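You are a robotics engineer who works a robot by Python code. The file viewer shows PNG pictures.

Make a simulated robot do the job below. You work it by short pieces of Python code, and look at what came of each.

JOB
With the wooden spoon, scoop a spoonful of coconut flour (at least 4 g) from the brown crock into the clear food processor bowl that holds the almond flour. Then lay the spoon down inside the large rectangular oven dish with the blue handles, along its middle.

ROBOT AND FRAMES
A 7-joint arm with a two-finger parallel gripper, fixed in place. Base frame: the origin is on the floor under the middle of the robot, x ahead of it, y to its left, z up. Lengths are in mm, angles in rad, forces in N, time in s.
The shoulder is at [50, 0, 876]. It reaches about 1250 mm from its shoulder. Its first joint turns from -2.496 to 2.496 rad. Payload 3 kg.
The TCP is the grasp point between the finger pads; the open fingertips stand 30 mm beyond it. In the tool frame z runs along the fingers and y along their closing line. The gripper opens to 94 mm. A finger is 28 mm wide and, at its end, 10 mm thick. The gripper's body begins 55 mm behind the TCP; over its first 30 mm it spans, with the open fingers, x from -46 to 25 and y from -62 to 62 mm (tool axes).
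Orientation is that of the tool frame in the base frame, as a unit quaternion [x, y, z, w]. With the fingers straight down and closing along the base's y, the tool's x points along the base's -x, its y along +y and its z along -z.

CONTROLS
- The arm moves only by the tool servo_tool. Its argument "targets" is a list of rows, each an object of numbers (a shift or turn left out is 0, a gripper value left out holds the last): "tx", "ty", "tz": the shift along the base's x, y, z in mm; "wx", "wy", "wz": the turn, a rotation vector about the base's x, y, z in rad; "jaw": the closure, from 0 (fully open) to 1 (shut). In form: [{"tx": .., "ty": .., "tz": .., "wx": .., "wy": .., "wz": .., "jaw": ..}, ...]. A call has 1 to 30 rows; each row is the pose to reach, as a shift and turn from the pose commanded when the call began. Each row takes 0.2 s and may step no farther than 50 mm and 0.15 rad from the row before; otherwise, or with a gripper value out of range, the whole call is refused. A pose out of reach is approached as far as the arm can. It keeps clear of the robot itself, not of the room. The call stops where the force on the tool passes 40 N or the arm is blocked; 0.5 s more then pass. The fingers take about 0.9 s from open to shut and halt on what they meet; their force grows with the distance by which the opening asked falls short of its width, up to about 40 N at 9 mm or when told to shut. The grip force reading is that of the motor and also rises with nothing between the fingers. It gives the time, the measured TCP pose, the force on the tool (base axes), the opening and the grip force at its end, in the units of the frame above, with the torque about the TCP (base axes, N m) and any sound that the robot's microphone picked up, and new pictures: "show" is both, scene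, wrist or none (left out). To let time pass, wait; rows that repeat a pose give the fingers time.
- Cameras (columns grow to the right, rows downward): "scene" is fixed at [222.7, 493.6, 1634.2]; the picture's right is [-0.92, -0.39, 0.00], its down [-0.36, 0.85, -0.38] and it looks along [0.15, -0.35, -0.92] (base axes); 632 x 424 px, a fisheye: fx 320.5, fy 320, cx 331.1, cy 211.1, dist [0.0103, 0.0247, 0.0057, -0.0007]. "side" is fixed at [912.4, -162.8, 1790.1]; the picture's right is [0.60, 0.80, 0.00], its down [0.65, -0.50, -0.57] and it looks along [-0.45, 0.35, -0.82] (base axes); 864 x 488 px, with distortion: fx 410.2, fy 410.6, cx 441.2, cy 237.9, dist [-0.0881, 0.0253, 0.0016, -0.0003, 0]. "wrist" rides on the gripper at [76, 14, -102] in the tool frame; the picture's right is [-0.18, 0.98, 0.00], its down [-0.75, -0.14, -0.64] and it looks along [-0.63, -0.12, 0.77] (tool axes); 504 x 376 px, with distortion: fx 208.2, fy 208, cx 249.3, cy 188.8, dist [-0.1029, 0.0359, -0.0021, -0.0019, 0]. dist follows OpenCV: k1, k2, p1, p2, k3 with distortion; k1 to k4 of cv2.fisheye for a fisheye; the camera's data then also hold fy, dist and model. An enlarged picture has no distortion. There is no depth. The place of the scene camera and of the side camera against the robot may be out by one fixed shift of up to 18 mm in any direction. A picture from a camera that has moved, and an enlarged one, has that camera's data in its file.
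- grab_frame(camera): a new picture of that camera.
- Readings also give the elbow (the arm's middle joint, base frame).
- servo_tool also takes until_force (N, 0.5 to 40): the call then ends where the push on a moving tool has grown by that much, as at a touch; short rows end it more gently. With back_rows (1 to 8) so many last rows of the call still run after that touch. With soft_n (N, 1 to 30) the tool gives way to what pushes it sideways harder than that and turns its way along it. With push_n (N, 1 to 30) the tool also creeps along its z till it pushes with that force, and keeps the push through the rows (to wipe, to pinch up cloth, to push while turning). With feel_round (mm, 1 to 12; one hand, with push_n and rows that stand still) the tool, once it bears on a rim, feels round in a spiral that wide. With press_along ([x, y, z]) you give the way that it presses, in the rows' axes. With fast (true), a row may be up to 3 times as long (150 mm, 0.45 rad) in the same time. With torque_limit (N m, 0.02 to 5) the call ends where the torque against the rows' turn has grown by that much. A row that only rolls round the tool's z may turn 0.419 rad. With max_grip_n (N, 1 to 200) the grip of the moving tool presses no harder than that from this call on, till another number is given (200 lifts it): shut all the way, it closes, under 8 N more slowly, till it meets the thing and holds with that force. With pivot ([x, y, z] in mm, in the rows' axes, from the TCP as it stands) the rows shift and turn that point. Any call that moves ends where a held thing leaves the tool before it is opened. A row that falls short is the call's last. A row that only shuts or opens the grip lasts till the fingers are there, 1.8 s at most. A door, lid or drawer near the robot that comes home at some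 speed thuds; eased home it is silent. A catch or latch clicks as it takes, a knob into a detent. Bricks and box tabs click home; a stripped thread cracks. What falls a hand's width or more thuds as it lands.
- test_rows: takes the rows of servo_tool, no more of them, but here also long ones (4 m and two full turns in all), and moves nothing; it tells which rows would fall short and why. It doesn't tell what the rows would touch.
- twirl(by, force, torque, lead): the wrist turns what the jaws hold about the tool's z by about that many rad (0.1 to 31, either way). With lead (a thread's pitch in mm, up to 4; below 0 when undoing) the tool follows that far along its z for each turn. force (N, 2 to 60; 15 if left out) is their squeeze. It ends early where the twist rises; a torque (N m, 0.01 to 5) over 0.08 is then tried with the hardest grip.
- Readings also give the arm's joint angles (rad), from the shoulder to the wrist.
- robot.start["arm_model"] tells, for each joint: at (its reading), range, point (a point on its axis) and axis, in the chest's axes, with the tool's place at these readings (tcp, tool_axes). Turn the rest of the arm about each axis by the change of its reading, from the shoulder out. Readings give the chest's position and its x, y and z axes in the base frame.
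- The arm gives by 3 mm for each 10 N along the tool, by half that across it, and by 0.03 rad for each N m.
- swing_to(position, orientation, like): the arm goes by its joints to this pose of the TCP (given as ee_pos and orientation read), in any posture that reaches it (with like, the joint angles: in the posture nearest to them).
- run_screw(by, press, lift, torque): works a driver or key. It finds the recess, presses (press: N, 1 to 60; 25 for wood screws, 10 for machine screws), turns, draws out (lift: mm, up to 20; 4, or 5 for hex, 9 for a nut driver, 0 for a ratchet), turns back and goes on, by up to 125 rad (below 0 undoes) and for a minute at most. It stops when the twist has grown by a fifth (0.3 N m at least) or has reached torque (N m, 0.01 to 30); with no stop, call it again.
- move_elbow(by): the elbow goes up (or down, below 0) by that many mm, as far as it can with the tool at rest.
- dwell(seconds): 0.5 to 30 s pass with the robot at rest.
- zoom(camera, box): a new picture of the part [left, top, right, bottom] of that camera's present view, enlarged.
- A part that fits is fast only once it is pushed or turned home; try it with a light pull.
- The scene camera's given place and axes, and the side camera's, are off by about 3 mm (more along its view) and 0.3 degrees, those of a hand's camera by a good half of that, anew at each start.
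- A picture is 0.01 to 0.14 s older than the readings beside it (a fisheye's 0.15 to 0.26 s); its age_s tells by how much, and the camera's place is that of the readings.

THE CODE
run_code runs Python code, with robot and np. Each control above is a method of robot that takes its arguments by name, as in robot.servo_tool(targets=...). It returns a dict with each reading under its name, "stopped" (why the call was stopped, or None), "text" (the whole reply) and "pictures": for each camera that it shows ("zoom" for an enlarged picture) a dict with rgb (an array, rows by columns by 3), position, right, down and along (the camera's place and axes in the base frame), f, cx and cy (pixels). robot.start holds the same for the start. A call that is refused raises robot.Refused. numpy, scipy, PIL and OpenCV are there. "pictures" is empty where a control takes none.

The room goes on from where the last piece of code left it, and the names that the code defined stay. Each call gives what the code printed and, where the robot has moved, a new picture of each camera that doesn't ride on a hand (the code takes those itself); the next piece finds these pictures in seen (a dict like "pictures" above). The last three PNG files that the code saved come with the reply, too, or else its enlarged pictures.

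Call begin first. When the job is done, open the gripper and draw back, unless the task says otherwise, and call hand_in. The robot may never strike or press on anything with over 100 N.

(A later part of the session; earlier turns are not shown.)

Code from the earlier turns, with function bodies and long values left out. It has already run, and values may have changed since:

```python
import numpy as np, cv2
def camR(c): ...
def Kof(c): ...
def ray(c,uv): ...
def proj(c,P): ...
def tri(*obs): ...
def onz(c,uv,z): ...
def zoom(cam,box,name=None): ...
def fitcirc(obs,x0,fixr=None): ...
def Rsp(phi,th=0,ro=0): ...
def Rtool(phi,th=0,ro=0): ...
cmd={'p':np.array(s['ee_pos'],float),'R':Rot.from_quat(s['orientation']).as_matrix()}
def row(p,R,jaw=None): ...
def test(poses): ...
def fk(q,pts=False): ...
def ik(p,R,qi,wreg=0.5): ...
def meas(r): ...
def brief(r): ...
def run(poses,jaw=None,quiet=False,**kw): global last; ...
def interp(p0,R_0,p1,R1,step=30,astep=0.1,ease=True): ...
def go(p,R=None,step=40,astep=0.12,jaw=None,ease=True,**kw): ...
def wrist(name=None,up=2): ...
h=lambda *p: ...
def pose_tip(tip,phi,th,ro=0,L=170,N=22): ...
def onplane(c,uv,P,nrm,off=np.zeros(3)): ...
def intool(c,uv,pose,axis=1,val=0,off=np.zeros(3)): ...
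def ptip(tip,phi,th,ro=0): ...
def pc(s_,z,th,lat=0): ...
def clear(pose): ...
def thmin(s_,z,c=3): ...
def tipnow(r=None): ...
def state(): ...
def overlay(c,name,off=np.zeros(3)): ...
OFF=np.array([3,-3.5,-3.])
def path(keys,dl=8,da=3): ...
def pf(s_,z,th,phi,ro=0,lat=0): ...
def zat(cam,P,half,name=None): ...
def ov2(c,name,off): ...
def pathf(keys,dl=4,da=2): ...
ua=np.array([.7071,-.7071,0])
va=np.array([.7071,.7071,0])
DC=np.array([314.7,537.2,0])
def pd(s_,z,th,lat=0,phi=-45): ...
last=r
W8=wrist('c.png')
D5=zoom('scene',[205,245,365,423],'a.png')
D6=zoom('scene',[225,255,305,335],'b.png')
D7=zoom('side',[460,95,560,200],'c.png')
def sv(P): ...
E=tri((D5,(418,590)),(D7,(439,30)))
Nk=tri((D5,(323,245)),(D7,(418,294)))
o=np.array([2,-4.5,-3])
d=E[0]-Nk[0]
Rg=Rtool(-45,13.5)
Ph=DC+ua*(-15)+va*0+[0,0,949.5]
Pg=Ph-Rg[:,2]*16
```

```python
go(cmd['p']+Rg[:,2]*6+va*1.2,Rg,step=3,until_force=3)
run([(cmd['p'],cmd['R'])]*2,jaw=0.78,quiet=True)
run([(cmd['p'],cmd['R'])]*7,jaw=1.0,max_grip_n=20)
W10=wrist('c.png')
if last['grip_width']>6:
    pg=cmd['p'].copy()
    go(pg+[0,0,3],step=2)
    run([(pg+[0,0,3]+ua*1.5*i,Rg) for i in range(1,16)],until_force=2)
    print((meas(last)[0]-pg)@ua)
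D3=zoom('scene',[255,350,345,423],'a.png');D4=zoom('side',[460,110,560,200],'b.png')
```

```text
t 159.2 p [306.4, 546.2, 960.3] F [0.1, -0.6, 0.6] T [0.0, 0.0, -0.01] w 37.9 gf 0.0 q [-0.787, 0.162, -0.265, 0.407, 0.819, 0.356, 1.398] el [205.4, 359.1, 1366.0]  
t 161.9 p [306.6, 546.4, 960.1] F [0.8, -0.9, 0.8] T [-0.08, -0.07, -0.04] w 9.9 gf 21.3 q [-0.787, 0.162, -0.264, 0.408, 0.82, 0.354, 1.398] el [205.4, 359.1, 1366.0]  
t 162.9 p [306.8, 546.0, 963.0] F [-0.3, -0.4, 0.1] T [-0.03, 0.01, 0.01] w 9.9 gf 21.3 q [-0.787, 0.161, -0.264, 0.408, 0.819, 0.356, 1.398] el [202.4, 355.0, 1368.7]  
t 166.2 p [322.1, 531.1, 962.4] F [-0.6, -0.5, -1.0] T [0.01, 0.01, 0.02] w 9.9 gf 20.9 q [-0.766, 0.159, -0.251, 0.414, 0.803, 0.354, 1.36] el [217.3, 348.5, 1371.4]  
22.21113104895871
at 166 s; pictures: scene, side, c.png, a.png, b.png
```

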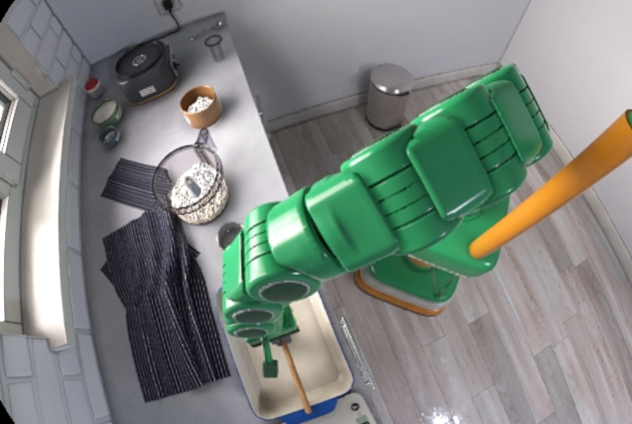

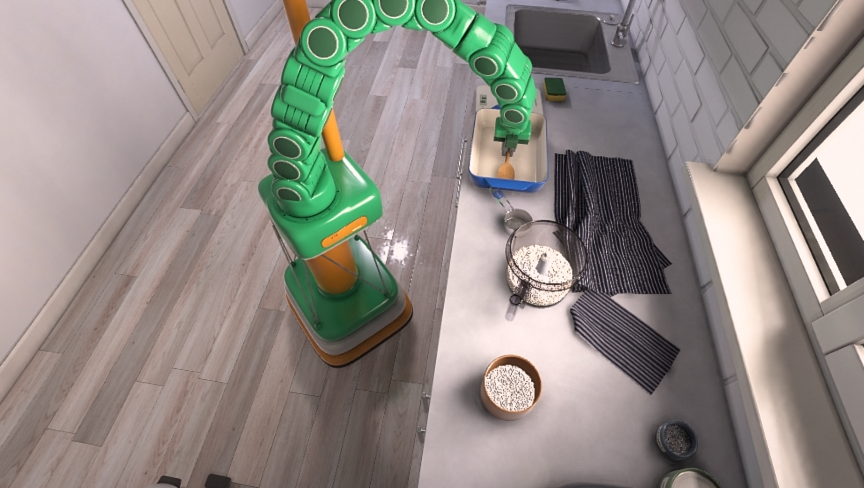

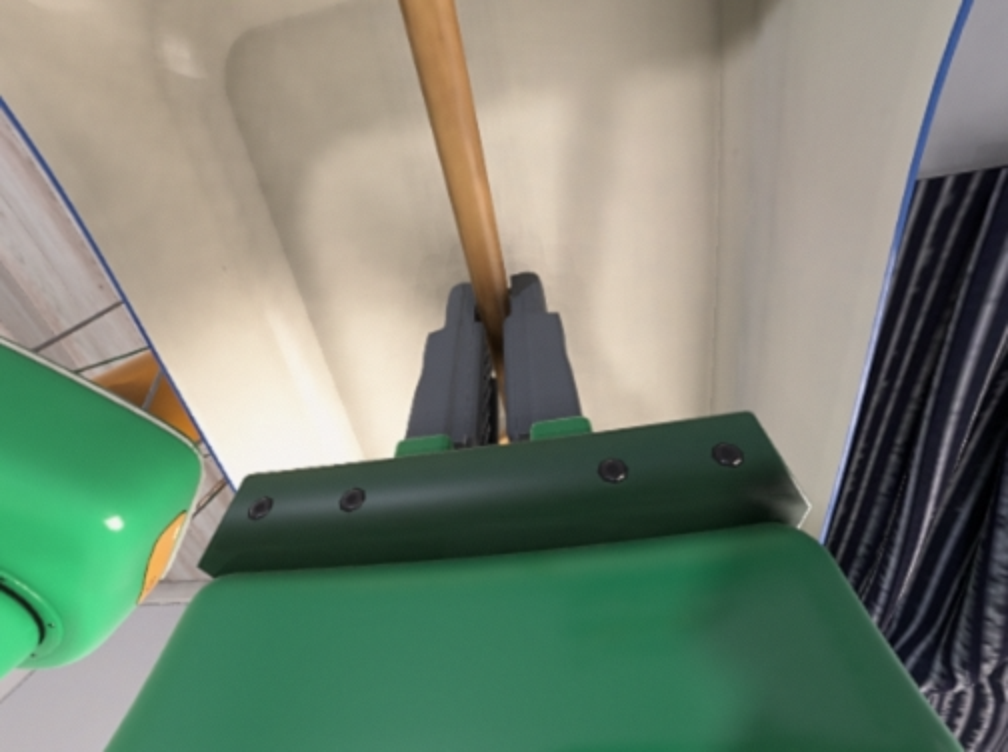

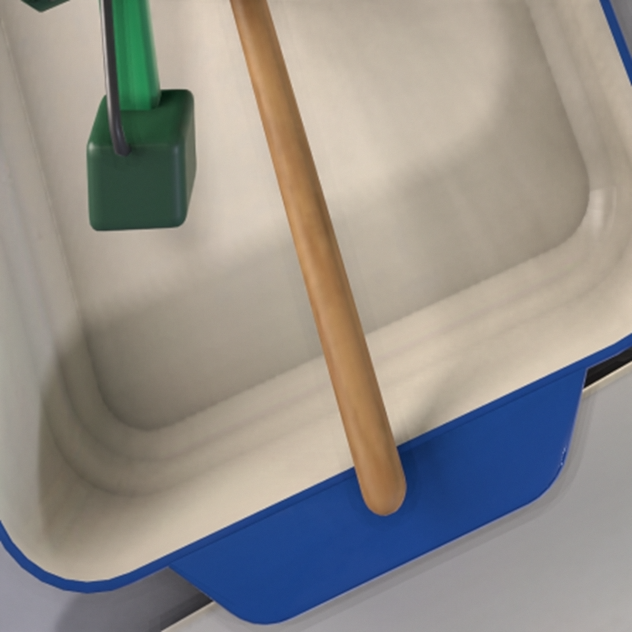

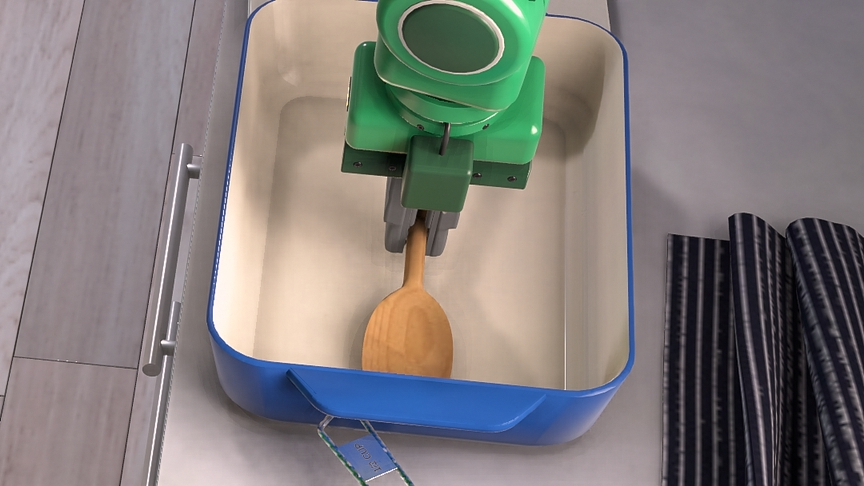

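```python
T2=np.array([-131,0,14.]);tw=cmd['p']+cmd['R']@T2
ps=[]
for i in range(1,9):
    R=Rtool(-45,13.5-1.3*i/8);ps.append((tw+[0,0,-2.0*i/8]-R@T2,R))
run(ps,until_force=1.5)
r=robot.dwell(seconds=0.8);last=r;brief(r)
run([(cmd['p'],cmd['R'])]*3,jaw=0.84,quiet=True)
run([(cmd['p'],cmd['R'])]*3,jaw=0.6)
D3=zoom('scene',[255,350,345,423],'a.png');D4=zoom('side',[460,110,560,200],'b.png');W11=wrist('c.png')
```

```text
t 168.0 p [322.1, 531.6, 957.8] F [0.3, -0.1, -0.5] T [0.04, -0.01, 0.02] w 9.9 gf 20.8 q [-0.766, 0.161, -0.262, 0.412, 0.801, 0.353, 1.374] el [210.4, 352.3, 1368.7]  
t 168.8 p [322.1, 531.6, 957.8] F [0.7, -0.1, 0.1] T [-0.01, 0.03, -0.03] w 9.9 gf 21.4 q [-0.766, 0.161, -0.262, 0.412, 0.801, 0.353, 1.374] el [210.4, 352.3, 1368.7]  
t 170.8 p [322.5, 532.5, 957.7] F [0.7, 0.3, -0.9] T [-0.02, 0.04, -0.01] w 38.1 gf 0.1 q [-0.766, 0.161, -0.262, 0.412, 0.801, 0.353, 1.374] el [212.8, 351.3, 1366.8]
at 171 s; pictures: scene, side, a.png, b.png, c.png
```

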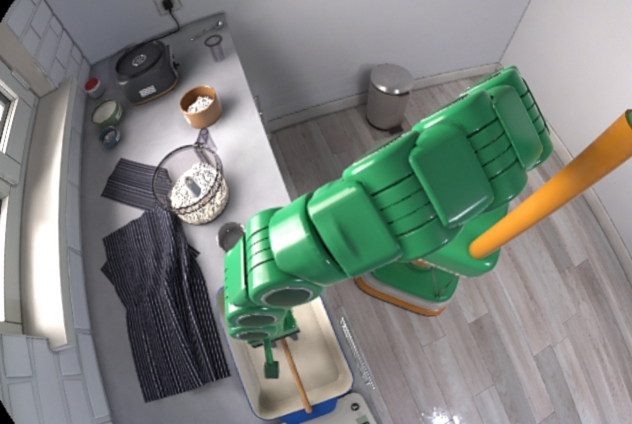

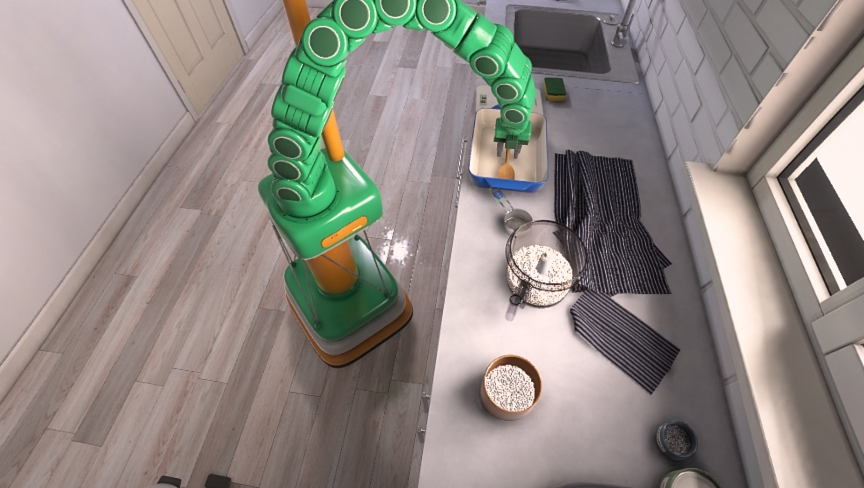

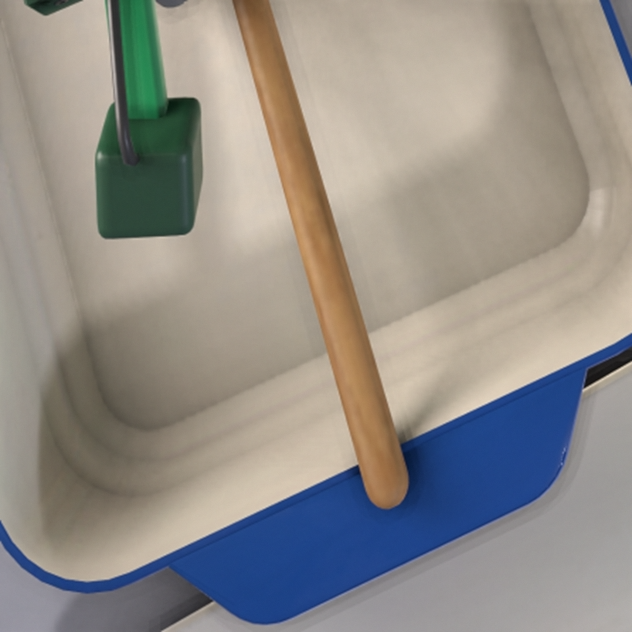

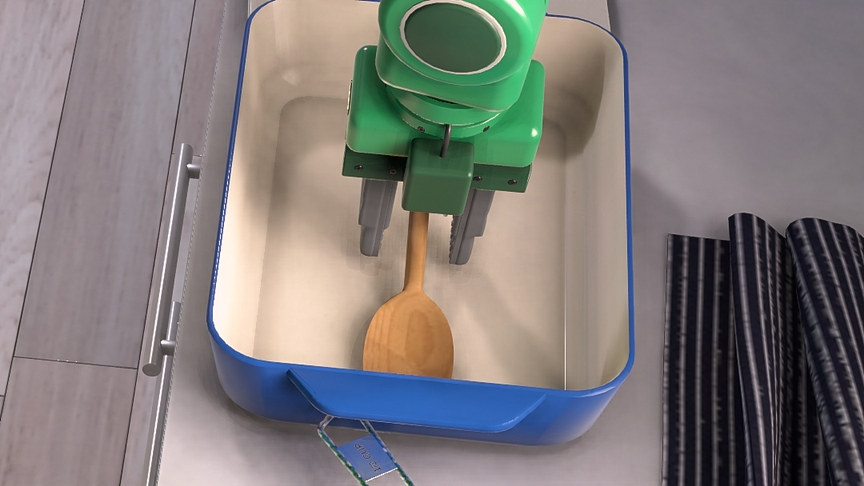

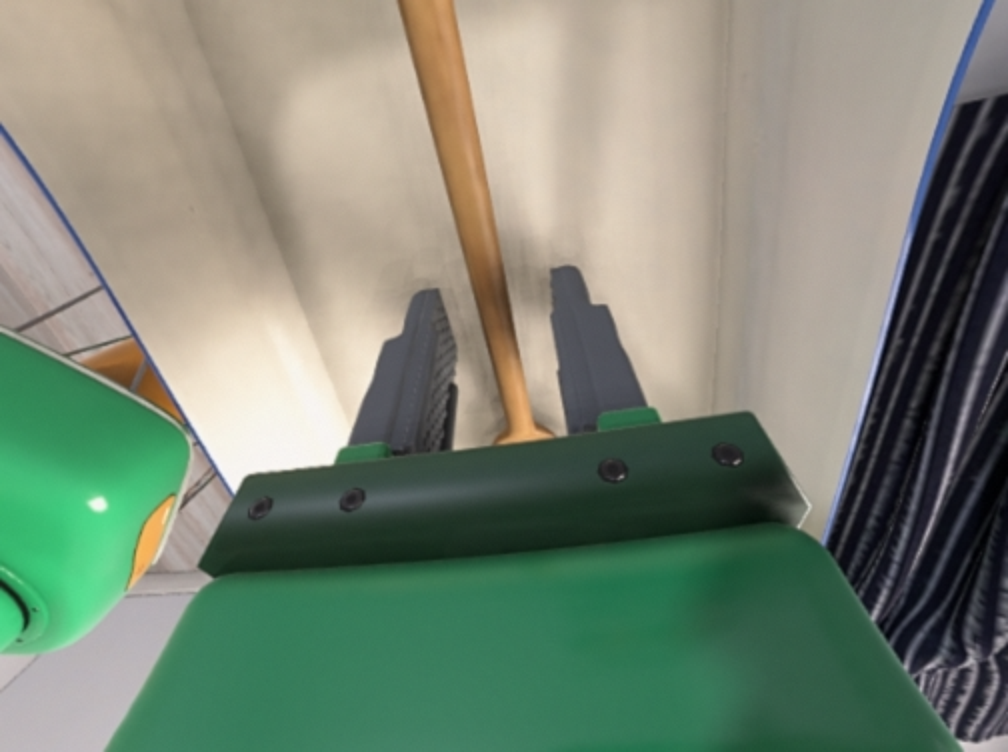

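```python
go(cmd['p']-cmd['R'][:,2]*60,step=15,quiet=True)
go(cmd['p']+[0,0,130],Rtool(-45),step=30,jaw=0.0,quiet=True)
go([483,-100,1240],Rtool(-20))
r=robot.dwell(seconds=3);last=r;brief(r)
F1=zoom('scene',[205,245,365,423],'a.png')
F2=zoom('side',[440,200,640,440],'b.png')
F3=zoom('scene',[135,75,265,240],'c.png')
```

```text
t 180.3 p [484.4, -100.3, 1241.2] F [0.2, -0.7, 0.4] T [0.04, 0.02, 0.02] w 94.1 gf 0.1 q [0.023, 0.01, 0.136, 0.361, -0.278, 0.555, 0.298] el [219.3, -82.1, 1532.4]  
t 183.3 p [484.4, -100.1, 1241.1] F [-0.6, 0.2, -0.5] T [-0.02, 0.0, -0.01] w 94.1 gf 0.1 q [0.023, 0.01, 0.134, 0.361, -0.278, 0.555, 0.298] el [219.3, -82.1, 1532.4]
at 183 s; pictures: scene, side, a.png, b.png, c.png
```

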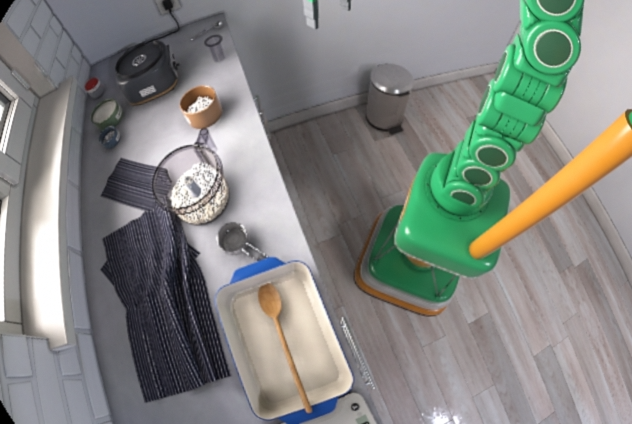

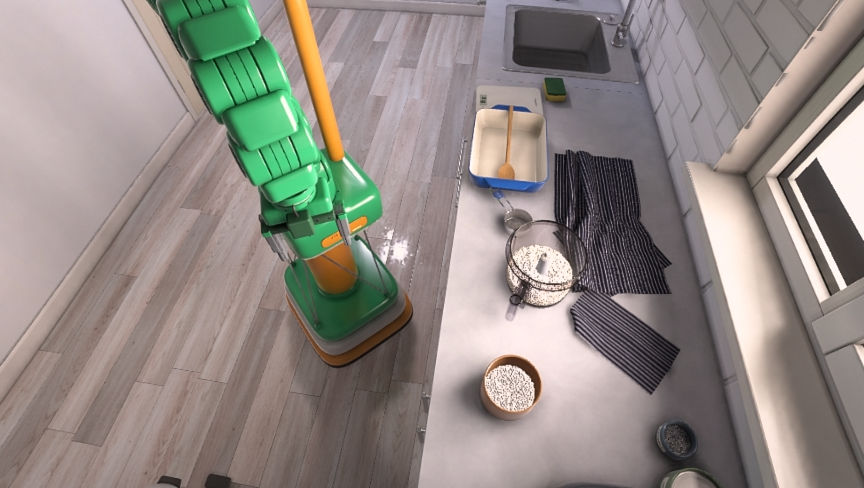

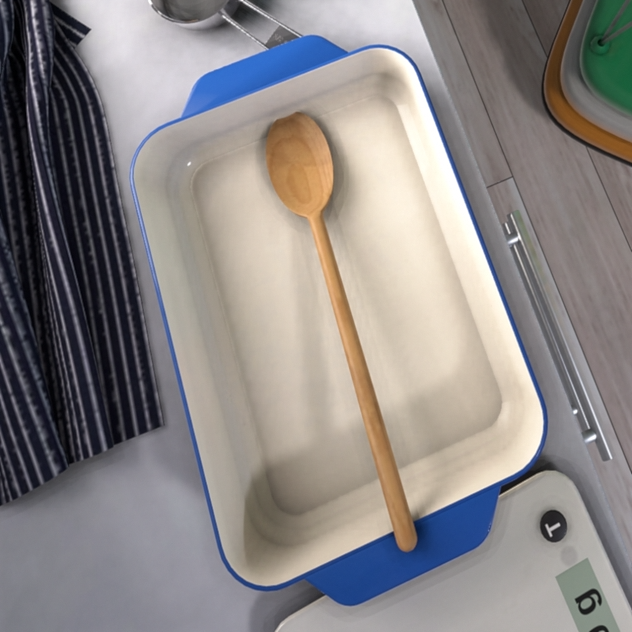

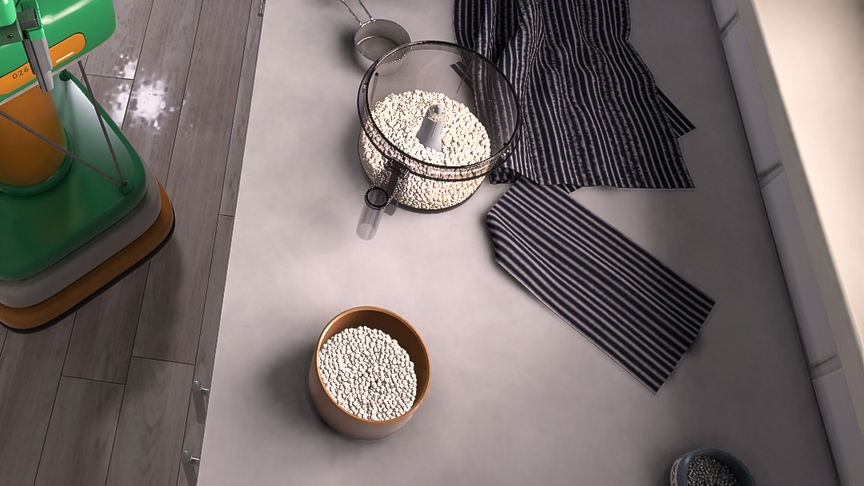

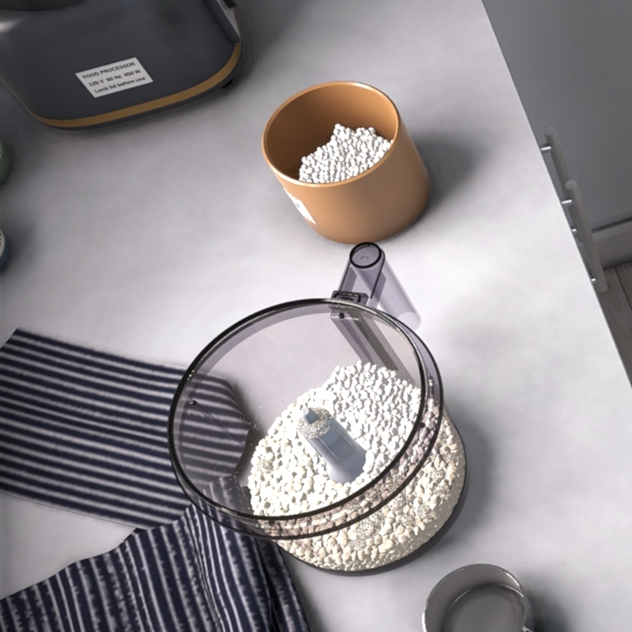

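Request:
hand_in()

```text
Handed in.
```

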